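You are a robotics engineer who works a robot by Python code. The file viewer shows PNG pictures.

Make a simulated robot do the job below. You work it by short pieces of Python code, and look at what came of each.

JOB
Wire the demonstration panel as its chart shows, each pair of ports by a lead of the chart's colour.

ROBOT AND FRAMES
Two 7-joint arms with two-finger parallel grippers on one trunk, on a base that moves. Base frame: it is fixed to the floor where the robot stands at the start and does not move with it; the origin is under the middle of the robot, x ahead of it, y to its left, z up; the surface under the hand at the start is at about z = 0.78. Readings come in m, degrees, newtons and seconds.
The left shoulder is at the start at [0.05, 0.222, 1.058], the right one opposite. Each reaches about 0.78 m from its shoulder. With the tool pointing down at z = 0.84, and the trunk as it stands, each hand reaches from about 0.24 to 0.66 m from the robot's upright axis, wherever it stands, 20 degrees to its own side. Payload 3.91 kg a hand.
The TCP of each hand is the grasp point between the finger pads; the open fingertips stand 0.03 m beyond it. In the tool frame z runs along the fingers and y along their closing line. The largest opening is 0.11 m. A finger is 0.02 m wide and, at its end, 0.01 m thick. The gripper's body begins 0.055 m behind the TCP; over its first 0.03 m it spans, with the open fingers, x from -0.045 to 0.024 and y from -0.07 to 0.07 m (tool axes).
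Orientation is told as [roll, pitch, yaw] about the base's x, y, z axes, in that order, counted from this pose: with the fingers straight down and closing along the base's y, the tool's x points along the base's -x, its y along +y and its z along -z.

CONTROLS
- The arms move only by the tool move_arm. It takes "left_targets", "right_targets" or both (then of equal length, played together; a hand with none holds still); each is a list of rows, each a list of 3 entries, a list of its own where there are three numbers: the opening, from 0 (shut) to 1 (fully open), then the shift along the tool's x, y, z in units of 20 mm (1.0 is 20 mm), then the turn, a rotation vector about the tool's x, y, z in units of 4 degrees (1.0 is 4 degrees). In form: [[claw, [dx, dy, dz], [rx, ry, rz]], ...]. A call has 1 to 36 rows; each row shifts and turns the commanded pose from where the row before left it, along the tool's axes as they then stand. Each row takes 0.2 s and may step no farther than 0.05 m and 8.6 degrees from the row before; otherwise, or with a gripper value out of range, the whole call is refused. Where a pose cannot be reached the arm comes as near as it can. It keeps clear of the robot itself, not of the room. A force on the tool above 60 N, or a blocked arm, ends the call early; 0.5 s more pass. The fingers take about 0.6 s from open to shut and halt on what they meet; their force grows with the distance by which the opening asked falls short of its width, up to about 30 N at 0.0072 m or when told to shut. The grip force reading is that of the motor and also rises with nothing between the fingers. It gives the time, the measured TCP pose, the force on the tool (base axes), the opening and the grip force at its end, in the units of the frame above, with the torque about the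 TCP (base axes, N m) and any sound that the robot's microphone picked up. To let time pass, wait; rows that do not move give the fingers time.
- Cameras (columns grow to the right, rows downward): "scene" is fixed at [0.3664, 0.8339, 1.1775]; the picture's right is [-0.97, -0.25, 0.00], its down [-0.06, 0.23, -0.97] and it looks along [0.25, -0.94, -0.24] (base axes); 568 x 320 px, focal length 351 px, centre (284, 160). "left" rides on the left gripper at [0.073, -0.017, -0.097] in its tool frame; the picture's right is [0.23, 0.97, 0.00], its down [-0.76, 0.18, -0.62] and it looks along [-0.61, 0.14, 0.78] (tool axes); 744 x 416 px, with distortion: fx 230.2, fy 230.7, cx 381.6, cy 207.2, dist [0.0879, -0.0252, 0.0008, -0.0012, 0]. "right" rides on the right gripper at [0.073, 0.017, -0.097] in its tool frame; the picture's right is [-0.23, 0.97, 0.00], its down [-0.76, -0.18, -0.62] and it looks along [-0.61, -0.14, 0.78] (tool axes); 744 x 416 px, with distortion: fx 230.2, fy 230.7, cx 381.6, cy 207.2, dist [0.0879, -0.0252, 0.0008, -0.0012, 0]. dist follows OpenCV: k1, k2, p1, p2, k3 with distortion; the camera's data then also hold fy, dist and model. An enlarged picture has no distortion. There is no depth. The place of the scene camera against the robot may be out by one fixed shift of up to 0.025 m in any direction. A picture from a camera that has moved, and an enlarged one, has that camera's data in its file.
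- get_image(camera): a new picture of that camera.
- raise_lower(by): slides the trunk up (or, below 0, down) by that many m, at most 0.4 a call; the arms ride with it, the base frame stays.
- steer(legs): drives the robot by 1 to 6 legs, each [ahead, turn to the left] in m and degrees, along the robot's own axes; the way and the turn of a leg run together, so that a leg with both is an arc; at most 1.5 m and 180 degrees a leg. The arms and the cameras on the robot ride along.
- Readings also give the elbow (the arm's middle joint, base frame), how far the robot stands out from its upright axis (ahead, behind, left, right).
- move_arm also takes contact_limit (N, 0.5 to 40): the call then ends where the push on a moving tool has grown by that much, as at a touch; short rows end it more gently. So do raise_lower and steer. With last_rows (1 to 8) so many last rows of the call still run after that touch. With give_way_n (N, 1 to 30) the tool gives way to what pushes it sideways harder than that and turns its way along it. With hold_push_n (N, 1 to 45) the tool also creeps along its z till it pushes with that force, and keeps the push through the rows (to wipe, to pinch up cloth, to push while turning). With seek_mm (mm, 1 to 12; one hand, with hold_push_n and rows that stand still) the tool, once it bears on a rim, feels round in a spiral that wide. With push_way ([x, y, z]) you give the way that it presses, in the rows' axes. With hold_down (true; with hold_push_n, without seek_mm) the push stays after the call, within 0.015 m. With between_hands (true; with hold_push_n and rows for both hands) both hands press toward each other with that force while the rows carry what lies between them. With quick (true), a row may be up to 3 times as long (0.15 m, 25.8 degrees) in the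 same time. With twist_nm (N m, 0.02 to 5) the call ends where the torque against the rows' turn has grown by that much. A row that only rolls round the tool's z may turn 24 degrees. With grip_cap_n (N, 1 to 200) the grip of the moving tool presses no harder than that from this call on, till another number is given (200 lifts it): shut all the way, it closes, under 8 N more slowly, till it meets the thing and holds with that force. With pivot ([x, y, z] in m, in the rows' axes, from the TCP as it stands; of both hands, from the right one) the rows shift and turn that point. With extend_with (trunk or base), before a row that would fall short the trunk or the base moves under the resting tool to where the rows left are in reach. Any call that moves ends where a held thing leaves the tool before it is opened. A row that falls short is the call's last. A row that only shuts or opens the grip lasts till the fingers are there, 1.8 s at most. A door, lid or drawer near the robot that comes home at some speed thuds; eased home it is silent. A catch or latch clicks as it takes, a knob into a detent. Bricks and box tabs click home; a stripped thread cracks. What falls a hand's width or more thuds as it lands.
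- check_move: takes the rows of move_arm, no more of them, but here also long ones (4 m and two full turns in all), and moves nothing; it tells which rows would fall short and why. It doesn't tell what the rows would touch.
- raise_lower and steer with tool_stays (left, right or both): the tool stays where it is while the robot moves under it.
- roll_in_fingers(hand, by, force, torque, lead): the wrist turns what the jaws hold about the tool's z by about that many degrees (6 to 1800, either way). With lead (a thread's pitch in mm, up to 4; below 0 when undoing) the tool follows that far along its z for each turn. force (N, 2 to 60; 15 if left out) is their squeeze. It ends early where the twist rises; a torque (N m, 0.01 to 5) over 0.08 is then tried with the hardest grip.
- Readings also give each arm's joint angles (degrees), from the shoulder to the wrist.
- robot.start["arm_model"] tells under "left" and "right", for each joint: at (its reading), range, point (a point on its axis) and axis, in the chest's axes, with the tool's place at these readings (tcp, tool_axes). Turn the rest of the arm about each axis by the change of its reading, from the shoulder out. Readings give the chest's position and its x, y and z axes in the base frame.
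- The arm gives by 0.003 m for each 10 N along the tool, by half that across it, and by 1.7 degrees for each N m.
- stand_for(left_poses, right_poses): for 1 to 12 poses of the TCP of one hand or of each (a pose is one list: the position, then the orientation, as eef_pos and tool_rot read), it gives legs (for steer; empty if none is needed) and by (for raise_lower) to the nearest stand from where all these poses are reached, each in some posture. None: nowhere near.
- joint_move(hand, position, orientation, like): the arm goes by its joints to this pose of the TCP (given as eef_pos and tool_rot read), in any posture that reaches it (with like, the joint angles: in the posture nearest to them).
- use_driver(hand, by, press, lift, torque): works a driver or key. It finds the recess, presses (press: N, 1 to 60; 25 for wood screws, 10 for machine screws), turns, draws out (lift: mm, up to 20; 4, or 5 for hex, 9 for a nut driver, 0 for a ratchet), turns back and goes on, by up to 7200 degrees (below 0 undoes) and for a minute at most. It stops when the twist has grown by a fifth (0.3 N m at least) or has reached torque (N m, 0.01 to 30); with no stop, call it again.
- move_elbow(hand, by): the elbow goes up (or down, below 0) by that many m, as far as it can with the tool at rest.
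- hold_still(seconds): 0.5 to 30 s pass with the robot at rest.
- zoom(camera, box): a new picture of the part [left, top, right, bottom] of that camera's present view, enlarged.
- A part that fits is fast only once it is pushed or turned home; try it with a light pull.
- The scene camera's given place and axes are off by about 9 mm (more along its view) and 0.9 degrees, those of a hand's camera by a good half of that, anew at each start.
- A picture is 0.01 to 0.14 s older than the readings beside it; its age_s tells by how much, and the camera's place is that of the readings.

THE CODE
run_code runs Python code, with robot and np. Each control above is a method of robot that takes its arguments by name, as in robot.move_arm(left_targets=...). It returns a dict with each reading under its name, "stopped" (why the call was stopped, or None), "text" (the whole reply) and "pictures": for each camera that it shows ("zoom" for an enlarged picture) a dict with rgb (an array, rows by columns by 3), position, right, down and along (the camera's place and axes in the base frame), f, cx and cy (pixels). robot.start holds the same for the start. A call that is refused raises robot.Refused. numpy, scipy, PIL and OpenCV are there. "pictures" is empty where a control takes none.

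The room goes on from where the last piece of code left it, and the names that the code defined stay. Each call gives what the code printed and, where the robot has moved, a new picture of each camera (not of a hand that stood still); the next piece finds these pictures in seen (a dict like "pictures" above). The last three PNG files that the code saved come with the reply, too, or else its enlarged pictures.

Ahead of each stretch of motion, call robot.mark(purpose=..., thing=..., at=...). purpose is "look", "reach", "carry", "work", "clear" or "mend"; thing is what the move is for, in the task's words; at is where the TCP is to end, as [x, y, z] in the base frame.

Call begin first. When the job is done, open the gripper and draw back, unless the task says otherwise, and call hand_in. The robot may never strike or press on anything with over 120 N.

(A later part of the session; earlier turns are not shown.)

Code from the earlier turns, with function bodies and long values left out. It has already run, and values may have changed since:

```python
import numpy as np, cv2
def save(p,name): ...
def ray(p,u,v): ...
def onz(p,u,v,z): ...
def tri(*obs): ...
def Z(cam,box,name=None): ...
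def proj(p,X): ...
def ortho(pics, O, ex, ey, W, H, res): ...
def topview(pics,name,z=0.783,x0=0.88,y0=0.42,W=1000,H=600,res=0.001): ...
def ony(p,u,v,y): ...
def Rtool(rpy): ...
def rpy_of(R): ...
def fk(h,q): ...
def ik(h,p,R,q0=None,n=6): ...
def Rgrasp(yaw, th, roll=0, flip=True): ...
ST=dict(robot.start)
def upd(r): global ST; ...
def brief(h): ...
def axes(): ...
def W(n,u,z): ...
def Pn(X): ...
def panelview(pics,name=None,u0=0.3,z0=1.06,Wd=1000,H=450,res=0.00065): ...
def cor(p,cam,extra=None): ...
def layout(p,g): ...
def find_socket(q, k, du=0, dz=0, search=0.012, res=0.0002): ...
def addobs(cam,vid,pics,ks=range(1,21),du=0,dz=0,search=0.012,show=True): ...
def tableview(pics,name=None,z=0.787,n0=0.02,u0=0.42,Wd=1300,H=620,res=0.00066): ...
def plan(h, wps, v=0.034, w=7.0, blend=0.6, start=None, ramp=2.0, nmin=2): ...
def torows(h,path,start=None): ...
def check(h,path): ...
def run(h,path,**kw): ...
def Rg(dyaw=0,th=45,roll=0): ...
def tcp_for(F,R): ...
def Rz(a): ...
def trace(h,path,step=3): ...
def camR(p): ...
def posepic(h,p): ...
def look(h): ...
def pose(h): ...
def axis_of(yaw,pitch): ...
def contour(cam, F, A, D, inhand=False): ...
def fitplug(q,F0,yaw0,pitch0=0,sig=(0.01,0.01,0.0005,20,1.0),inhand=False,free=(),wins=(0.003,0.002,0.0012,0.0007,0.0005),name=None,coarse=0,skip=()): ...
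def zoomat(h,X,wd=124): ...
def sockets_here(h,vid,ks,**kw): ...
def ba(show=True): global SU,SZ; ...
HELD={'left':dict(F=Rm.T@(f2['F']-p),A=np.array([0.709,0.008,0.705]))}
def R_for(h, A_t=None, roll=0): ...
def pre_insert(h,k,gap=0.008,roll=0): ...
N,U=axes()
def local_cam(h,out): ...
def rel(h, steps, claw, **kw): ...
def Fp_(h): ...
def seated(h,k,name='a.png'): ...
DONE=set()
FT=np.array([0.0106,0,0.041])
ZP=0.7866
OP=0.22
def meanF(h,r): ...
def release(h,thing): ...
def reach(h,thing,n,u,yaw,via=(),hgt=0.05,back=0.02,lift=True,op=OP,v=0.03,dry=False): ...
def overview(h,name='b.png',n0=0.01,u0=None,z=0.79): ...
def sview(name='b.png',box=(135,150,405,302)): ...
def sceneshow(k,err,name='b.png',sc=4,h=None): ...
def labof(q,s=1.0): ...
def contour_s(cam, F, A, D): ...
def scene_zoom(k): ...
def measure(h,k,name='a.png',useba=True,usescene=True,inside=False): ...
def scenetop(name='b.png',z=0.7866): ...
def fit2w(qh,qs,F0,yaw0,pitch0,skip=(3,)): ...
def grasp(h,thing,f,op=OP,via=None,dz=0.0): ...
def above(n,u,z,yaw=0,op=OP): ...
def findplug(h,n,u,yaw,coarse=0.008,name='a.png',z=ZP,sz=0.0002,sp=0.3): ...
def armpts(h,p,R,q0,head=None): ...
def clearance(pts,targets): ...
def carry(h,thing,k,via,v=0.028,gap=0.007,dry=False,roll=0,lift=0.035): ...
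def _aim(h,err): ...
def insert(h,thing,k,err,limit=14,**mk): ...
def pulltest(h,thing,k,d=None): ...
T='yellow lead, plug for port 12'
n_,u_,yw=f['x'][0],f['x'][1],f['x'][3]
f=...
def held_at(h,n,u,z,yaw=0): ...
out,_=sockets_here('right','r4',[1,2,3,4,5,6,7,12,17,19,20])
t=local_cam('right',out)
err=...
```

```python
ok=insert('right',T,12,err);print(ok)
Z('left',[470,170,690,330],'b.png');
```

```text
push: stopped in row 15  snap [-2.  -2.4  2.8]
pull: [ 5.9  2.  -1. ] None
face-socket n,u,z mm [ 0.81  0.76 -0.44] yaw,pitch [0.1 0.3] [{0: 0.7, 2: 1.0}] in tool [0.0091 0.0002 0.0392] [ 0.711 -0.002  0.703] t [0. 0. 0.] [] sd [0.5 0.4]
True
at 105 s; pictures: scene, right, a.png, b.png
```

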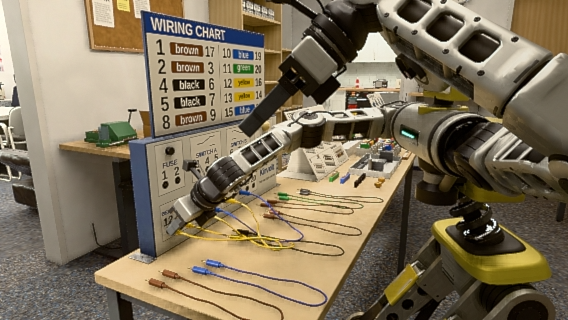

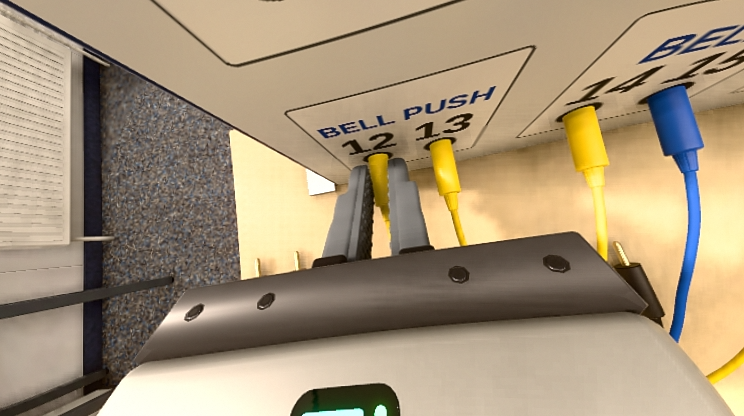

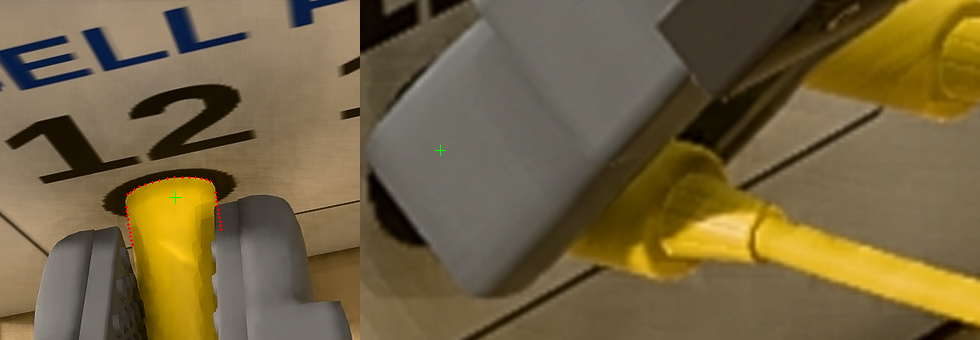

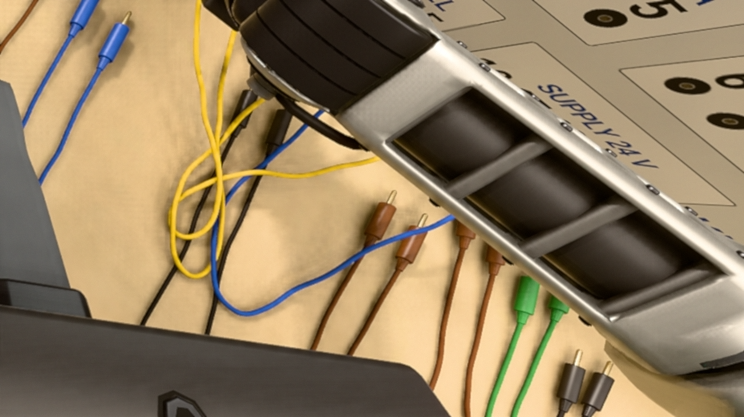

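```python
def pulltest(h,thing,k,d=None):
    f0=Fp_(h)[0];d=d or float(np.clip((3.0-f0)/2100,0.0015,0.0045))+(0.0005 if h=='right' else 0)
    r=rel(h,[(-d/2,0,0)]*2+[(0,0,0)]*2,0.0);F=meanF(h,r);print('pull:',F,r.get('heard'))
    if F[0]<1.2:
        r=rel(h,[(-0.0012,0,0)]+[(0,0,0)]*2,0.0);F=meanF(h,r);print('pull:',F,r.get('heard'))
    e=measure(h,k,inside=True,usescene=False)
    if e[0]>-0.0015 and F[0]>1.0: DONE.add(k);return True
    return False
release('right','yellow lead, port 12')
T='brown lead, plug for port 17'
n_,u_,yw=-0.053,-0.117,16
if reach('right',T,n_,u_,yw,via=[above(-0.065,0.12,0.89,3),above(-0.065,-0.07,0.885,12)],hgt=0.068,back=0.005,v=0.036):
    f=findplug('right',n_,u_,yw)
```

```text
right t 109.1 pos [0.6516, -0.1637, 0.8774] rot [0.4, 44.6, -176.0] F [-0.8, 0.4, -0.2] open 0.0246 grip 0.0 q [110.6, 66.3, -124.1, 138.6, -142.7, 72.8, 95.3] stopped None
plug [-0.0519 -0.1144  0.7863 17.6766  0.1298] {0: 0.69, 1: 1.0, 2: 1.0, 3: 0.83, 4: 1.0}
at 109 s; pictures: scene, right, a.png
```

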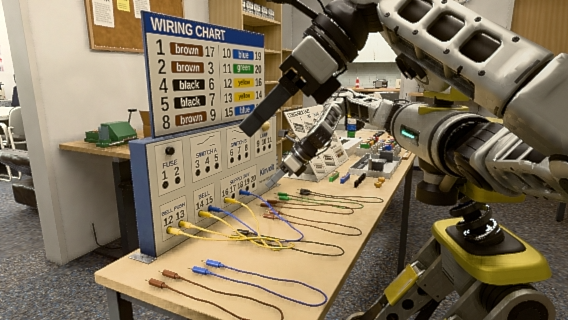

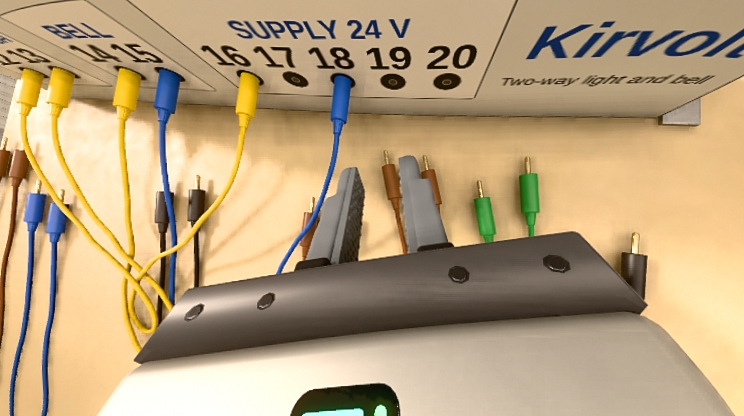

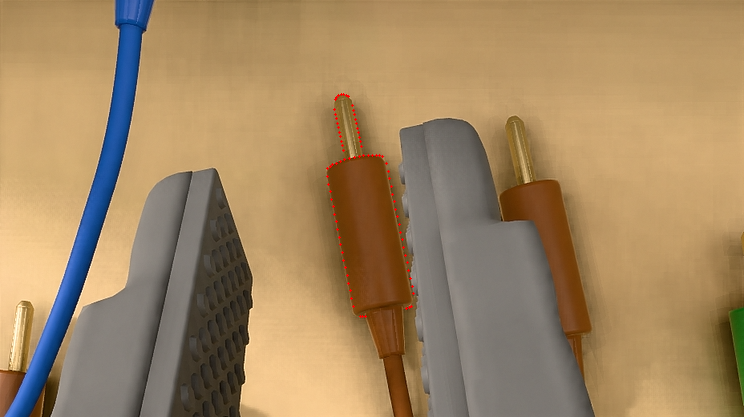

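```python
if grasp('right',T,f):
    HELD['right']['A'][1]*=0.5
    if carry('right',T,17,[(-0.07,-0.105,0.868,12),(-0.06,-0.048,0.872)],v=0.024):
        err=measure('right',17)
```

```text
right t 111.1 pos [0.6634, -0.1678, 0.8101] rot [-0.2, 44.8, -174.4] F [-0.5, 0.3, 0.5] open 0.0112 grip 30.5 q [95.1, 65.0, -123.7, 131.8, -157.7, 66.2, 99.1] stopped None
held [0.0101 0.001  0.0407] [0.711 0.016 0.703] [{0: 0.8, 1: 1.0, 2: 0.9, 4: 1.0}]
right t 114.6 pos [0.7044, -0.0874, 0.8565] rot [-0.1, 44.7, 168.7] F [-0.3, -0.5, -0.3] open 0.0112 grip 30.1 q [98.2, 40.4, -112.9, 117.5, -136.3, 84.9, 111.3] stopped None
tip-socket n,u,z mm [-9.02 -0.76  1.94] yaw,pitch [-0.  0.] [{0: 0.8, 1: 1.0, 2: 0.9, 4: 1.0}, {0: 1.0, 1: 1.0, 4: 1.0, 5: 1.0}] in tool [0.01   0.0009 0.0409] [0.71  0.014 0.704] t [-0.6 -0.6  0.2] [17, 19, 20] sd [0.4 0.4]
at 115 s; pictures: scene, right, c.png, a.png
```

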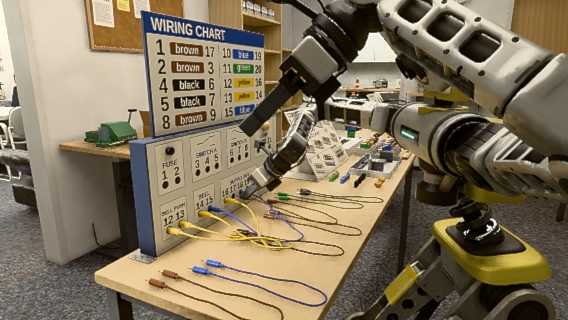

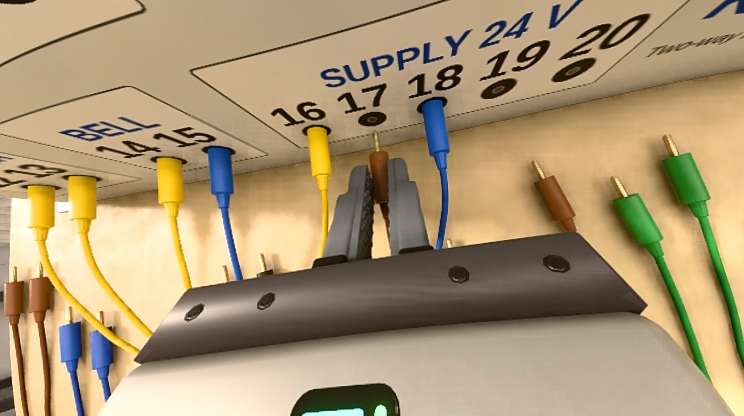

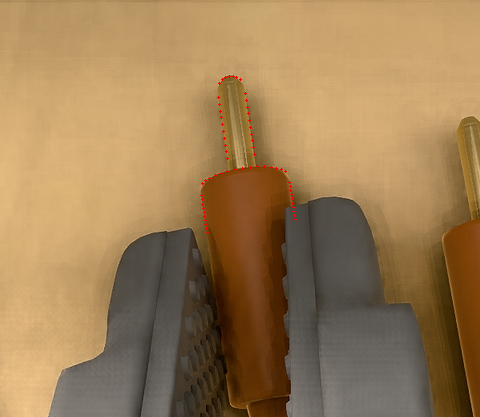

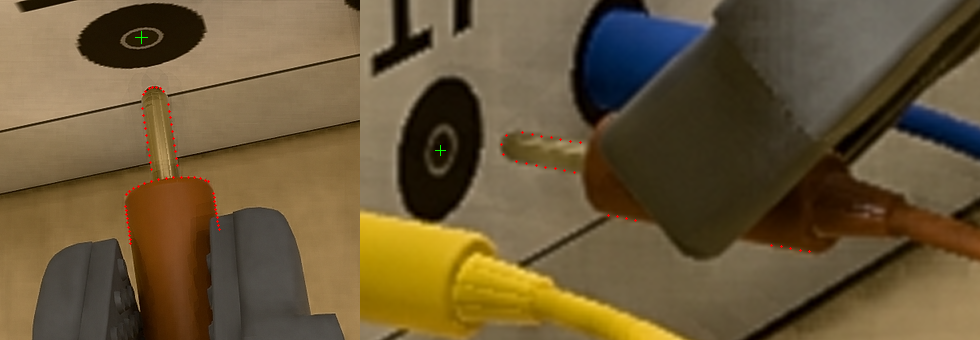

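```python
ok=insert('right',T,17,err);print(ok)
if ok:
    f=findplug('right',-0.053,-0.152,16,coarse=0.012,name='c.png');n_,u_,yw=f['x'][0],f['x'][1],f['x'][3]
    if f['inl'][2]>0.6 and f['inl'][1]>0.4:
        release('right','brown lead, port 17');T='brown lead, plug for port 1'
        if reach('right',T,n_,u_,yw,via=[above(-0.05,-0.10,0.875,yw/2)],hgt=0.06,back=0.005):
            f=findplug('right',n_,u_,yw,coarse=0.003,name='b.png')
```

```text
tip-socket n,u,z mm [-2.57  0.04 -0.79] yaw,pitch [0.  0.2] [{0: 0.8, 1: 1.0, 2: 0.9, 4: 1.0}, {0: 1.0, 1: 1.0, 4: 0.7, 5: 1.0}] in tool [0.01   0.0008 0.041 ] [0.712 0.013 0.702] t [ 0.  -0.2 -0.4] [17, 19, 20] sd [0.4 0.4]
push: stopped in row 14  snap [-3.7 -2.8  1. ]
pull: [ 4.   0.5 -1. ] None
face-socket n,u,z mm [ 0.04  0.08 -0.45] yaw,pitch [-0.2  0.1] [{0: 0.8, 2: 1.0}] in tool [0.01   0.0008 0.041 ] [0.712 0.013 0.702] t [-1.3  0.2 -0.9] [19, 20] sd [0.4 0.4]
True
plug [-0.0501 -0.1564  0.7864 10.7644  0.0053] {0: 0.67, 1: 0.5, 2: 0.87, 3: 0.0, 4: 1.0}
right t 122.5 pos [0.646, -0.2026, 0.8682] rot [0.2, 45.0, 179.1] F [0.1, 0.6, 0.4] open 0.0243 grip 0.2 q [102.6, 75.1, -118.0, 140.1, -146.5, 74.8, 92.4] stopped None
plug [-0.0509 -0.1553  0.7863 11.2677  0.1668] {0: 0.56, 1: 1.0, 2: 1.0, 3: 1.0, 4: 1.0}
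at 123 s; pictures: scene, right, a.png, c.png, b.png
```

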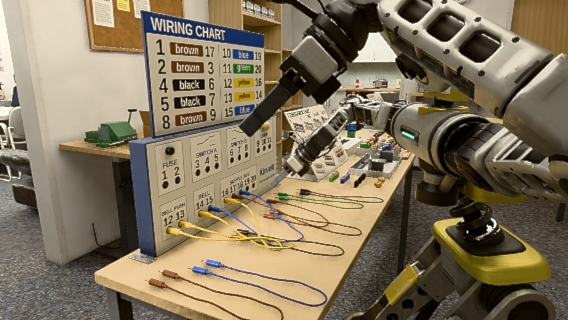

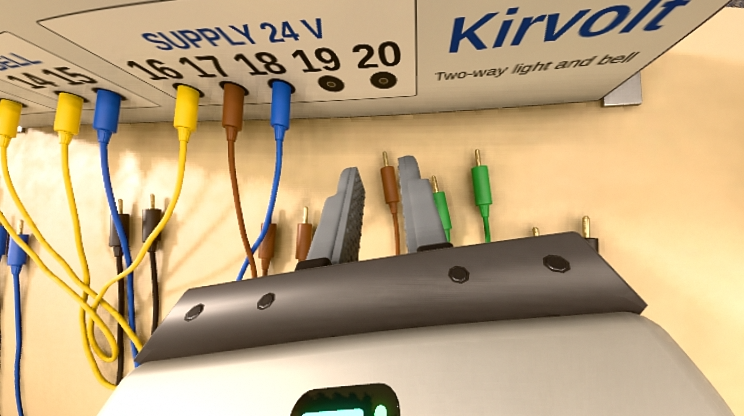

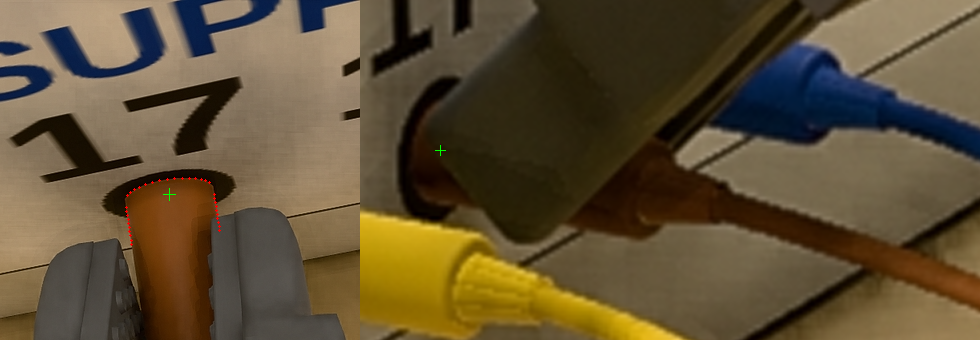

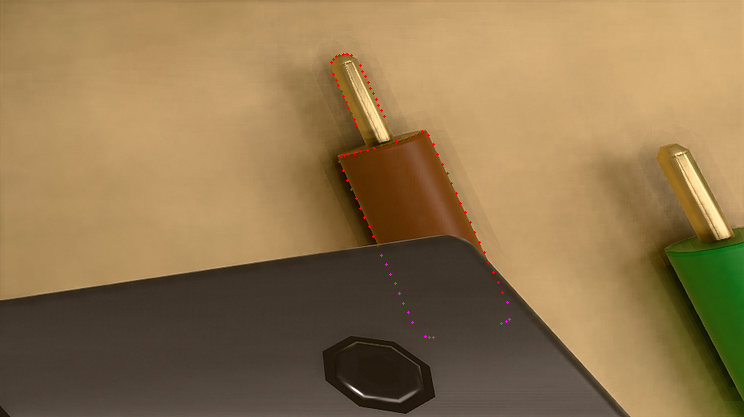

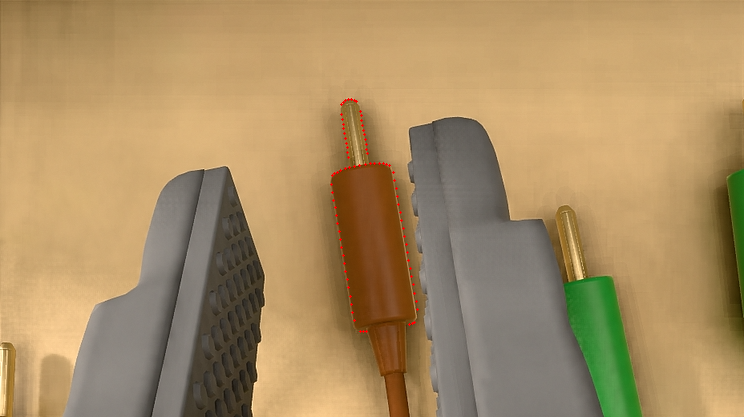

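```python
if grasp('right',T,f):
    HELD['right']['A'][1]*=0.5
    if carry('right',T,1,[(-0.07,-0.135,0.92,8),(-0.09,-0.01,1.01),(-0.085,0.17,0.99)],v=0.032):
        err=measure('right',1);sview(box=(135,120,420,280))
```

```text
right t 124.5 pos [0.6545, -0.2021, 0.8081] rot [0.2, 45.0, 179.0] F [-0.8, -0.5, 1.1] open 0.0117 grip 29.8 q [93.1, 70.7, -122.4, 134.0, -158.9, 70.0, 100.5] stopped None
held [0.0098 0.0004 0.0409] [0.705 0.006 0.709] [{0: 0.8, 1: 1.0, 2: 1.0, 4: 1.0}]
right t 129.7 pos [0.7592, 0.1733, 0.9693] rot [0.0, 45.2, 168.7] F [0.1, 0.0, -0.1] open 0.0117 grip 29.8 q [103.1, -11.9, -103.8, 50.7, -114.9, 84.2, 90.2] stopped None
tip-socket n,u,z mm [-8.76 -0.51  2.92] yaw,pitch [0.5 0. ] [{0: 0.7, 1: 0.6, 2: 1.0, 4: 1.0}, {0: 0.8, 1: 1.0, 4: 1.0, 5: 1.0}] in tool [0.0099 0.0004 0.0406] [0.706 0.    0.709] t [-1.3 -0.2  0.1] [1, 2, 3, 4] sd [0.4 0.4]
at 130 s; pictures: scene, right, c.png, a.png, b.png
```

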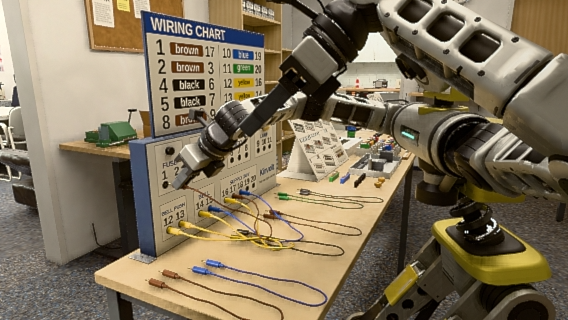

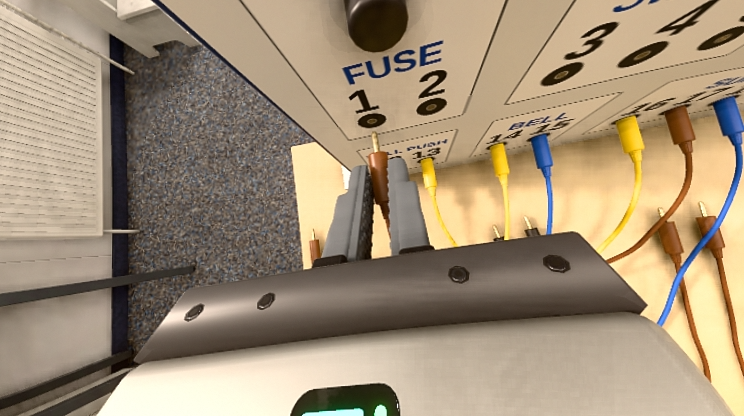

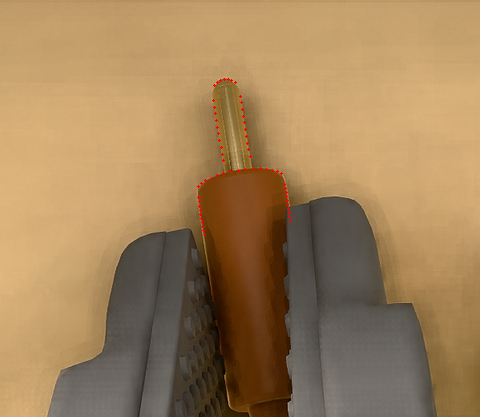

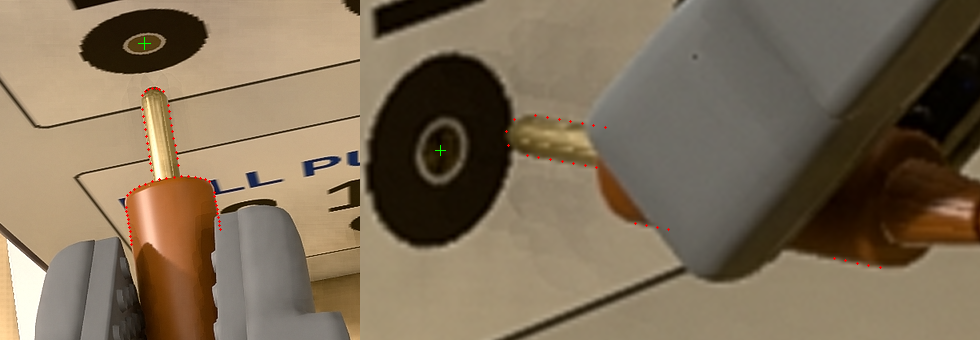

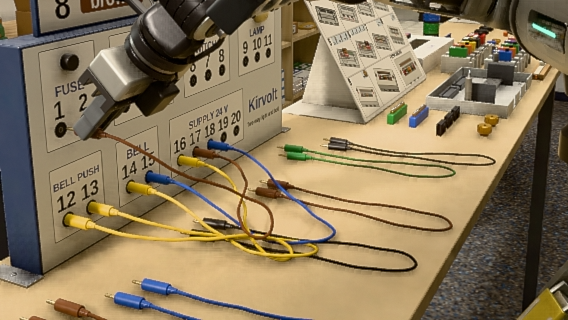

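```python
ok=insert('right',T,1,err);print(ok)
look('left');Z('left',[430,150,690,330],'b.png');
```

```text
tip-socket n,u,z mm [-2.47 -0.65 -1.25] yaw,pitch [ 0.5 -0.1] [{0: 0.7, 1: 0.7, 2: 0.7, 4: 1.0}, {0: 0.5, 1: 0.9, 4: 0.7, 5: 1.0}] in tool [0.01   0.0004 0.0403] [0.704 0.001 0.711] t [-1.3 -0.4  0.7] [1, 2, 3, 4] sd [0.4 0.4]
push: stopped in row 14  snap [-3.3 -1.2  0.4]
pull: [ 2.4 -0.9 -2.5] None
face-socket n,u,z mm [ 0.06  0.02 -0.35] yaw,pitch [ 0.1 -0. ] [{0: 0.8, 2: 1.0}] in tool [0.01   0.0004 0.0403] [0.704 0.001 0.711] t [-0.7  0.1 -0.4] [2, 3, 4] sd [0.4 0.4]
True
at 135 s; pictures: scene, right, c.png, a.png, b.png
```

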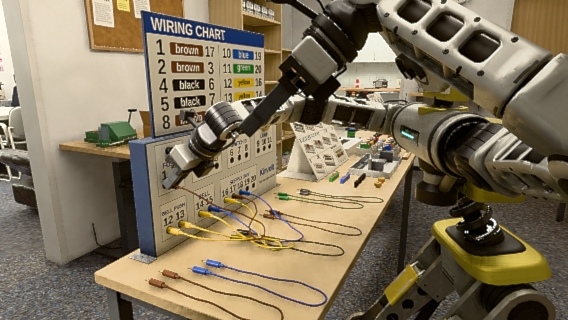

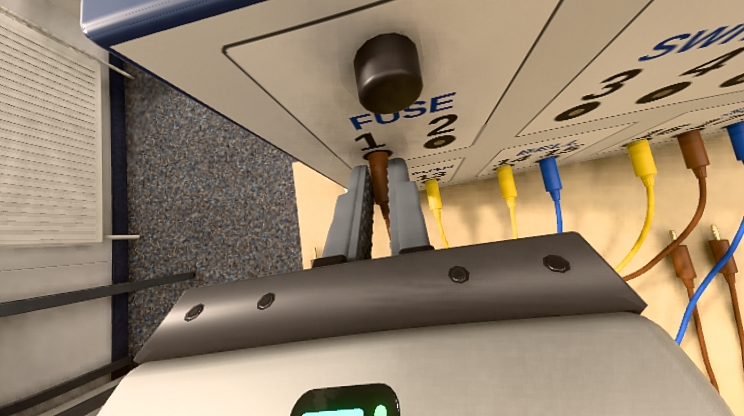

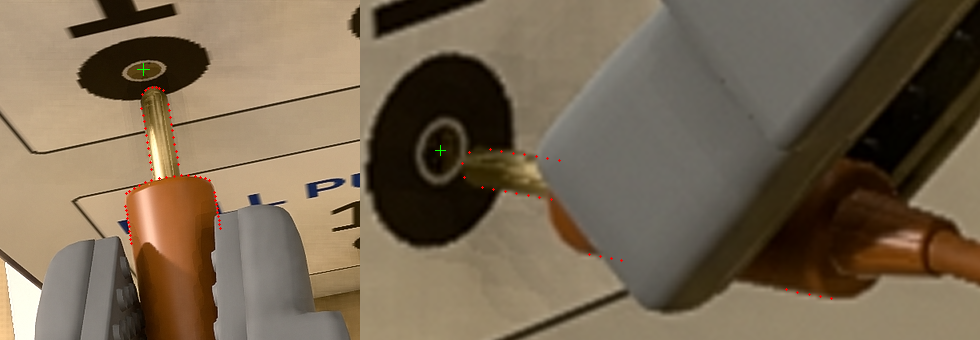

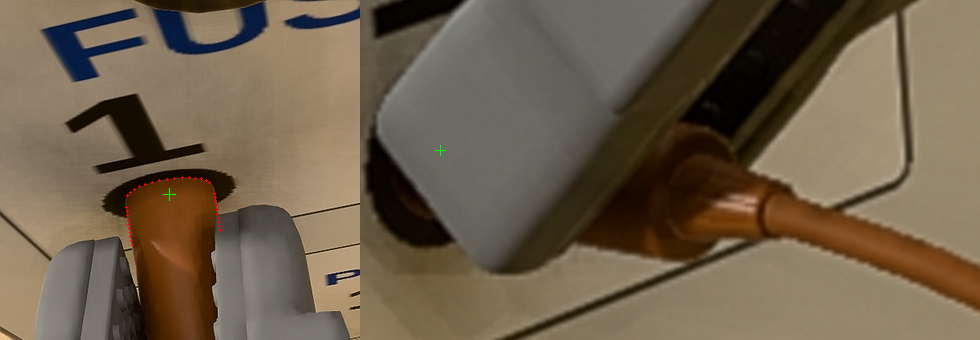

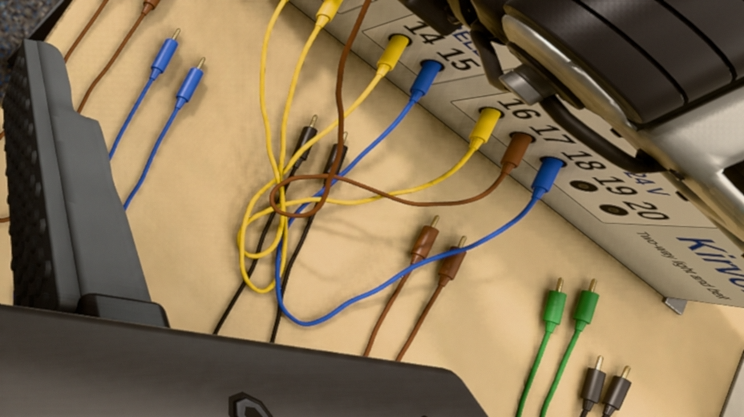

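```python
f=findplug('left',-0.124,0.24,0,coarse=0.008,name=None);n_,u_,yw=f['x'][0],f['x'][1],f['x'][3]
T='blue lead, plug for port 19'
p,R=pose('right');Rt=Rg(yw);g=tcp_for(W(n_,u_,ZP),Rt)
c=check('right',plan('right',[(p+[0,0,0.03]-0.03*N,R,OP),above(-0.125,0.24,0.94),(g,Rt,OP)]));print(c)
if 'every row' in c:
    release('right','brown lead, port 1')
    if reach('right',T,n_,u_,yw,via=[above(-0.125,0.24,0.945)],hgt=0.055,back=0.0):
        f=findplug('right',n_,u_,yw,coarse=0.003);sview(box=(135,120,420,280))
```

```text
plug [-0.1231  0.243   0.7865  3.7673 -0.1805] {0: 1.0, 1: 0.5, 2: 1.0, 3: 1.0, 4: 1.0}
every row is in reach
right t 137.8 pos [0.667, 0.2099, 0.8648] rot [0.0, 45.3, 171.5] F [0.8, -0.4, 0.1] open 0.0244 grip 0.1 q [95.1, -17.4, -109.7, 63.6, -120.1, 85.8, 109.4] stopped None
plug [-0.1216  0.2423  0.7864  4.337   0.2582] {0: 0.61, 1: 0.5, 2: 1.0, 3: 1.0, 4: 1.0}
at 138 s; pictures: scene, right, a.png, b.png
```

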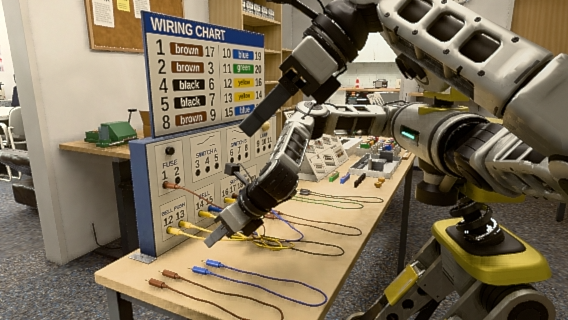

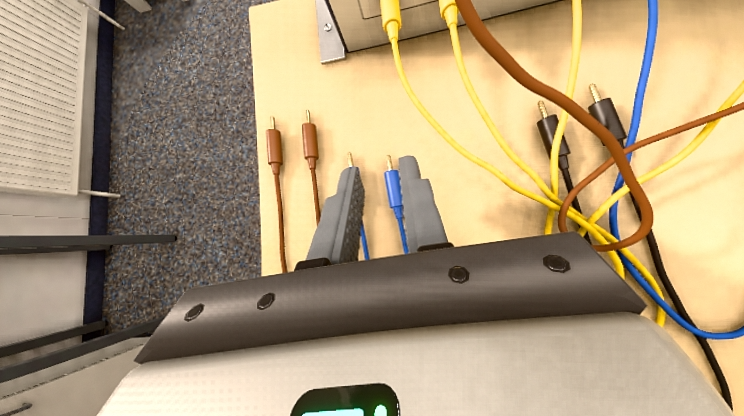

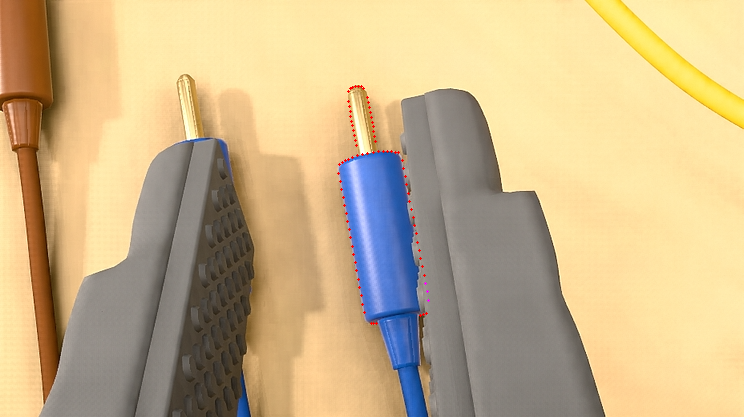

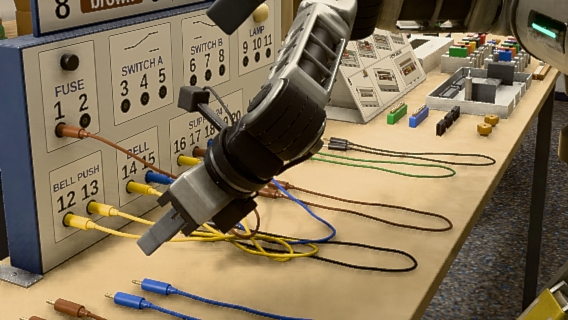

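```python
if grasp('right',T,f):
    HELD['right']['A'][1]*=0.5
    if carry('right',T,19,[(-0.135,0.235,0.93,4),(-0.14,0.15,1.0),(-0.125,0.0,0.985),(-0.075,-0.105,0.89)],v=0.032):
        err=measure('right',19);look('left');Z('left',[400,130,700,330],'b.png')
```

```text
right t 139.8 pos [0.6687, 0.2058, 0.8084] rot [-0.2, 44.8, 172.4] F [-0.8, 0.2, 0.4] open 0.0112 grip 30.1 q [89.0, -17.5, -113.9, 61.7, -123.8, 81.2, 111.5] stopped None
held [0.01   0.0002 0.0406] [0.713 0.006 0.701] [{0: 0.8, 1: 1.0, 2: 1.0, 4: 1.0}]
right t 145.5 pos [0.6907, -0.1678, 0.8555] rot [0.4, 44.7, 168.6] F [-0.8, -0.2, 0.5] open 0.0112 grip 30.3 q [104.3, 56.0, -121.1, 127.2, -140.5, 80.0, 108.1] stopped None
tip-socket n,u,z mm [-7.1  -2.75  1.08] yaw,pitch [ 1.  -0.5] [{0: 0.8, 1: 1.0, 2: 1.0, 4: 1.0}, {0: 1.0, 1: 0.9, 4: 1.0, 5: 1.0}] in tool [0.0101 0.0005 0.0399] [ 0.703 -0.011  0.711] t [ 0.6 -0.9 -0.8] [19, 20] sd [0.5 0.3]
at 147 s; pictures: scene, right, c.png, a.png, b.png
```

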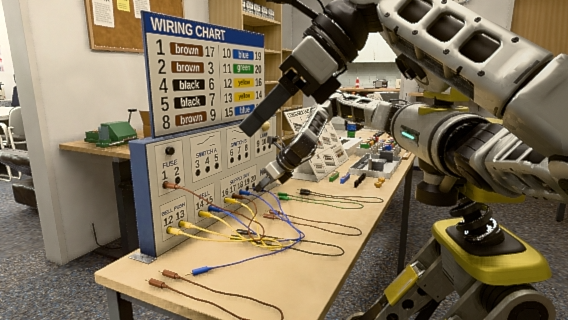

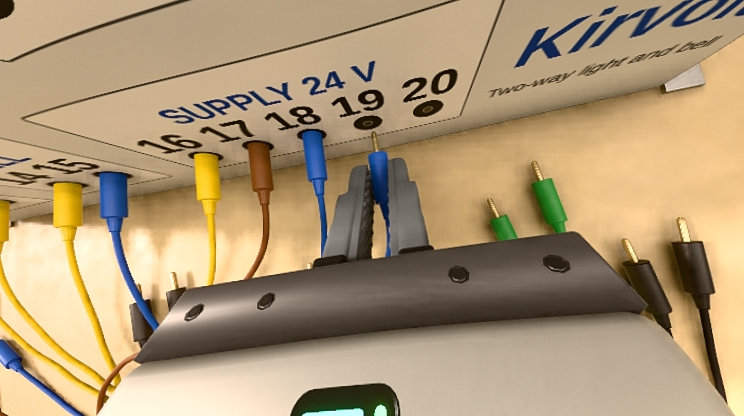

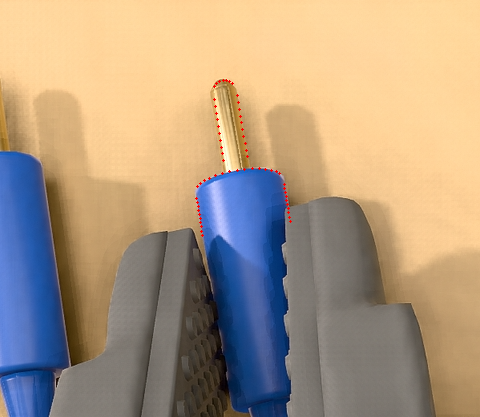

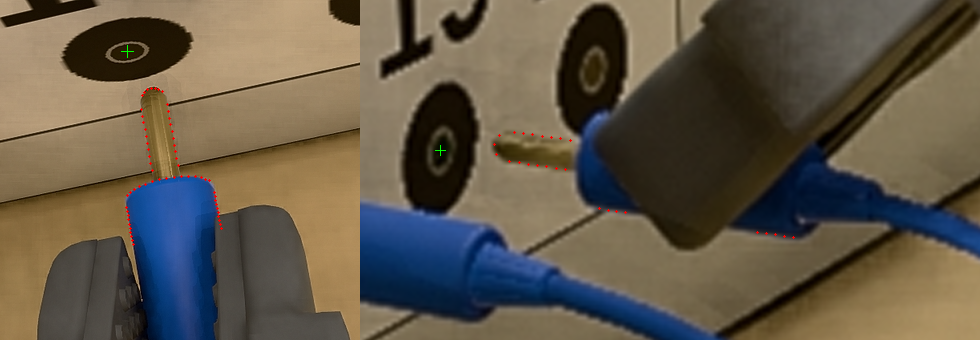

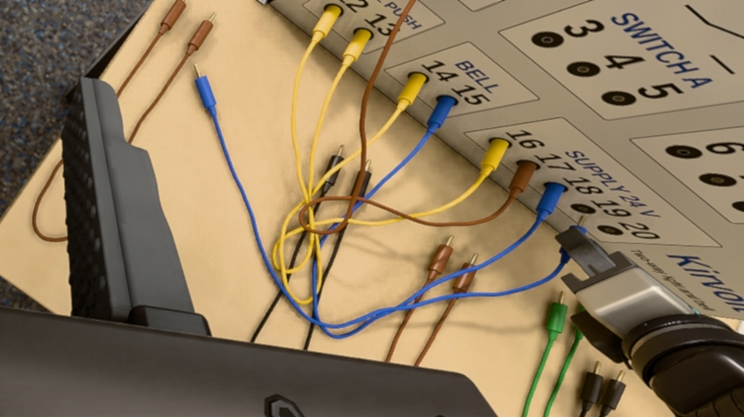

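```python
ok=insert('right',T,19,err);print(ok)
```

```text
tip-socket n,u,z mm [-3.25  0.76 -0.27] yaw,pitch [ 0.9 -0.5] [{0: 0.8, 1: 1.0, 2: 0.9, 4: 1.0}, {0: 1.0, 1: 1.0, 4: 1.0, 5: 1.0}] in tool [0.0101 0.0003 0.0401] [ 0.704 -0.009  0.71 ] t [-1.  -0.3 -0.7] [19, 20] sd [0.5 0.3]
push: stopped in row 14  snap [-2.4 -1.1  2.1]
pull: [ 2.3  1.2 -0.3] None
face-socket n,u,z mm [ 0.22 -0.12 -0.51] yaw,pitch [ 0.  -0.5] [{0: 0.8, 2: 1.0}] in tool [0.0101 0.0003 0.0401] [ 0.704 -0.009  0.71 ] t [-0.1 -0.  -0. ] [20] sd [0.5 0.3]
True
at 153 s; pictures: scene, right, c.png, a.png
```

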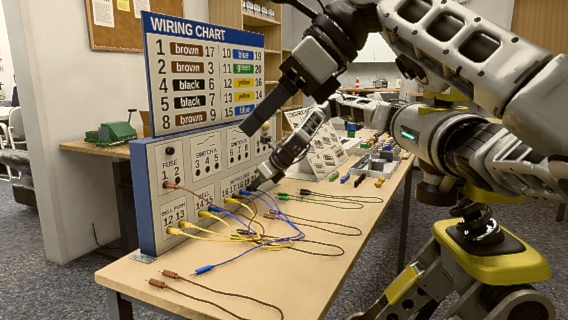

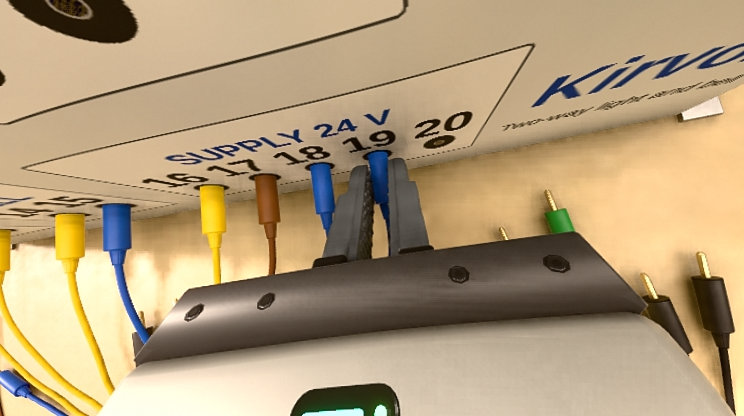

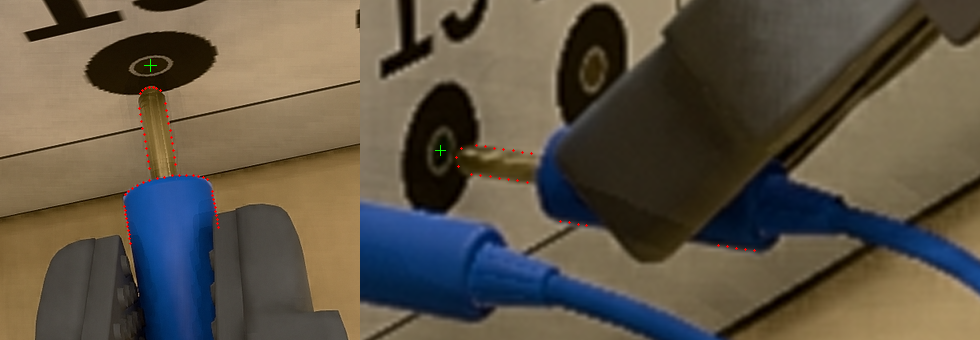

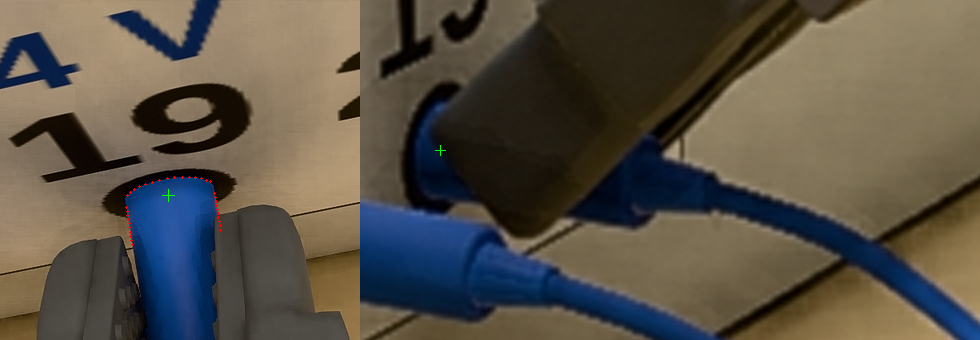

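```python
f=findplug('left',-0.075,-0.202,14,coarse=0.01,name='c.png');n_,u_,yw=f['x'][0],f['x'][1],f['x'][3]
release('right','blue lead, port 19');T='green lead, plug for port 20'
p,R=pose('right');robot.mark(purpose='reach',thing=T,at=tcp_for(W(n_,u_,ZP+0.06),Rg(yw)).round(3).tolist())
path=plan('right',[(p+[0,0,0.03]-0.022*N,R,OP),above(-0.05,-0.16,0.885,4)],v=0.03);c=check('right',path);print(c)
if 'every row' in c:
    run('right',path)
    r=upd(robot.steer(legs=[[0.0,-27.5]],tool_stays='right'));print(r['stopped'],r.get('heard'),ST['robot x, y, heading']);p,R=pose('right');print(Pn(p+R@FT),rpy_of(R))
    if not r['stopped'] and reach('right',T,n_,u_,yw,lift=False,hgt=0.055,back=0.0):
        f=findplug('right',n_,u_,yw,coarse=0.006)
```

```text
plug [-0.0753 -0.1993  0.7864 11.9001  0.2336] {0: 0.94, 1: 0.8, 2: 1.0, 3: 0.83, 4: 1.0}
every row is in reach
None None [0.1756, -0.0199, -12.7]
[-0.0463 -0.1546  0.8839] [  0.1649  44.7702 172.2421]
right t 161.0 pos [0.6199, -0.2422, 0.8635] rot [0.1, 44.9, 179.6] F [0.6, -0.3, -0.2] open 0.0246 grip 0.1 q [100.9, 43.2, -114.8, 123.4, -141.0, 60.4, 87.4] stopped None
plug [-0.0733 -0.1995  0.7866 12.072   0.0703] {0: 1.0, 1: 1.0, 2: 1.0, 3: 1.0, 4: 1.0}
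at 161 s; pictures: scene, right, left, c.png, a.png
```

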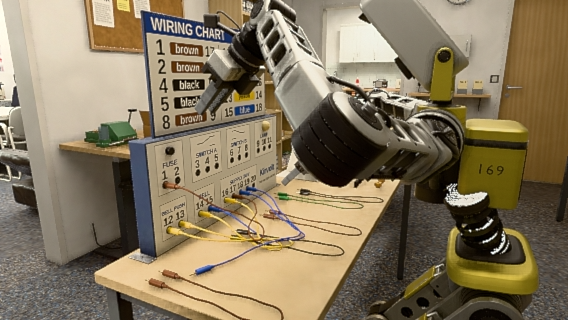

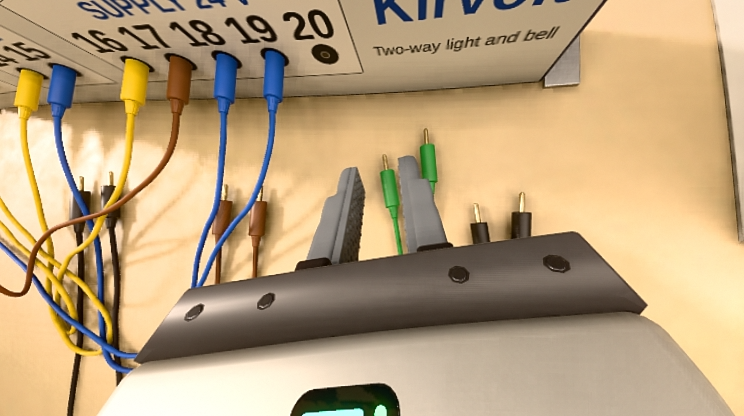

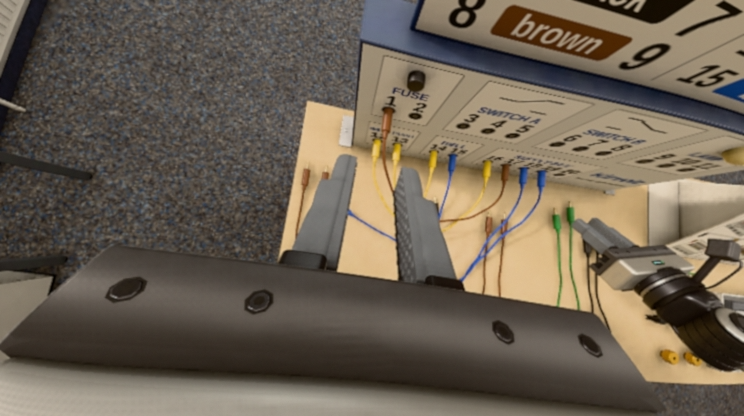

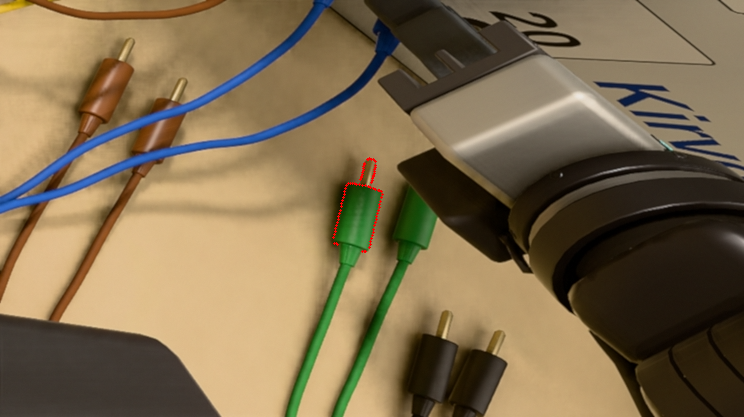

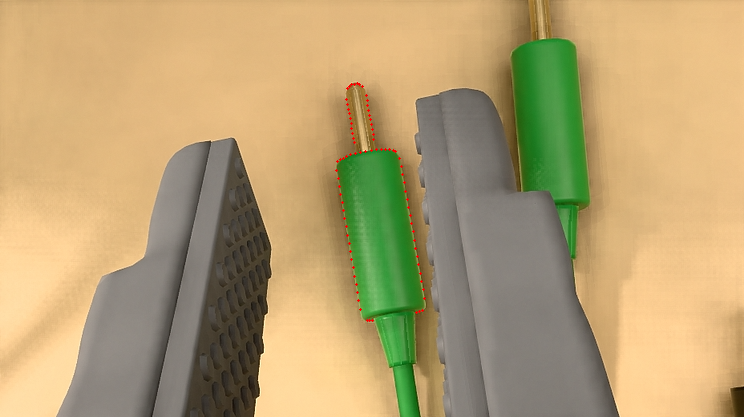

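```python
if grasp('right',T,f,op=0.19):
    HELD['right']['A'][1]*=0.5
    if carry('right',T,20,[(-0.066,-0.175,0.842,4)],v=0.022,lift=0.03):
        err=measure('right',20)
```

```text
right t 163.1 pos [0.621, -0.2418, 0.8081] rot [0.1, 45.3, -179.6] F [-0.2, -0.2, 2.1] open 0.0113 grip 29.9 q [92.7, 41.1, -118.0, 119.3, -152.5, 57.5, 92.2] stopped None
held [0.0106 0.0004 0.0414] [ 0.7   -0.002  0.714] [{0: 0.9, 1: 1.0, 2: 1.0, 4: 1.0}]
right t 165.6 pos [0.6823, -0.2022, 0.855] rot [-0.2, 45.2, 168.0] F [0.2, 0.5, -0.1] open 0.0111 grip 29.5 q [96.8, 25.8, -111.1, 106.1, -137.3, 68.2, 95.9] stopped None
tip-socket n,u,z mm [-6.5   0.7  -0.66] yaw,pitch [ 0.4 -1.2] [{0: 0.9, 1: 1.0, 2: 1.0, 4: 1.0}, {0: 1.0, 1: 1.0, 4: 1.0, 5: 1.0}] in tool [0.0107 0.0003 0.0412] [ 0.688 -0.006  0.725] t [-0.2 -0.7 -0.2] [20] sd [0.5 0.3]
at 166 s; pictures: scene, right, c.png, a.png
```

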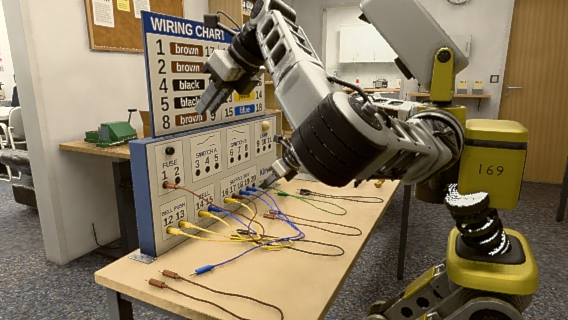

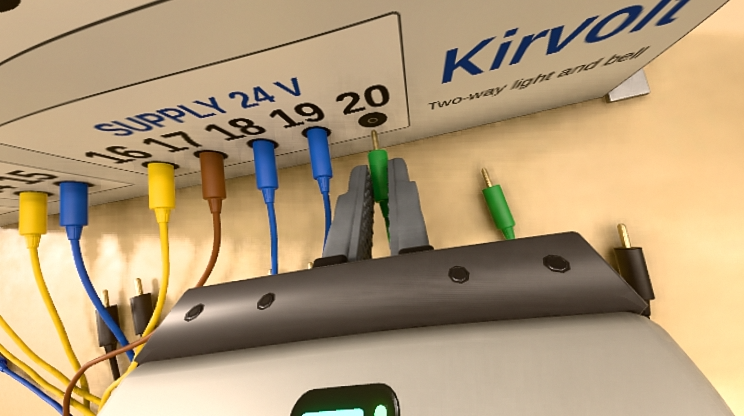

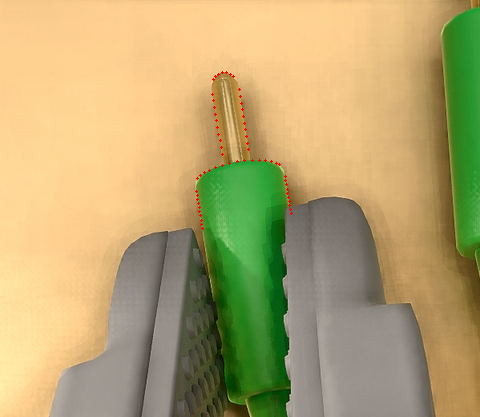

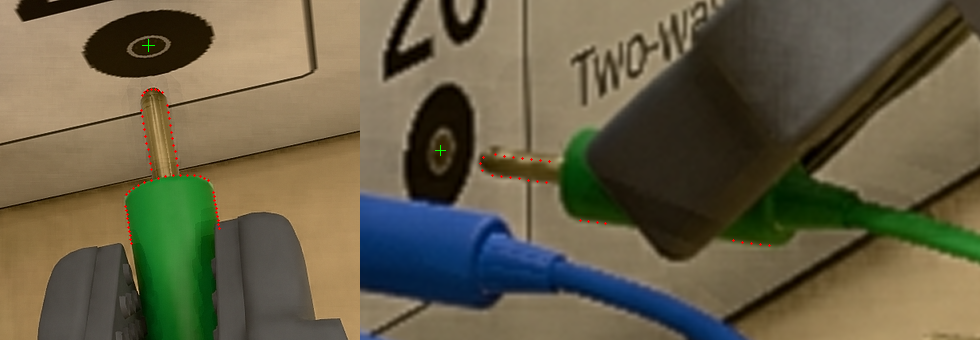

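```python
ok=insert('right',T,20,err);print(ok)
if ok: f=findplug('right',-0.052,-0.236,2,coarse=0.012,name='b.png')
```

```text
tip-socket n,u,z mm [-4.15 -0.92  0.69] yaw,pitch [ 0.1 -0. ] [{0: 0.9, 1: 1.0, 2: 1.0, 4: 1.0}, {0: 1.0, 1: 1.0, 4: 1.0, 5: 1.0}] in tool [0.0107 0.0003 0.0414] [ 0.69  -0.006  0.723] t [-1.  -0.2 -0.5] [20] sd [0.5 0.3]
push: stopped in row 13  snap [-2.9 -2.8  1.1]
pull: [4.5 0.  0.8] None
face-socket n,u,z mm [ 0.91 -0.9  -1.72] yaw,pitch [-0.2  0.4] [{0: 0.9, 2: 1.0}] in tool [0.0107 0.0003 0.0414] [ 0.69  -0.006  0.723] t [0. 0. 0.] [] sd [0.5 0.3]
True
plug [-0.05   -0.2352  0.7863  8.7515 -0.1373] {0: 0.58, 1: 0.95, 2: 0.93, 3: 0.0, 4: 1.0}
at 170 s; pictures: scene, right, c.png, a.png, b.png
```

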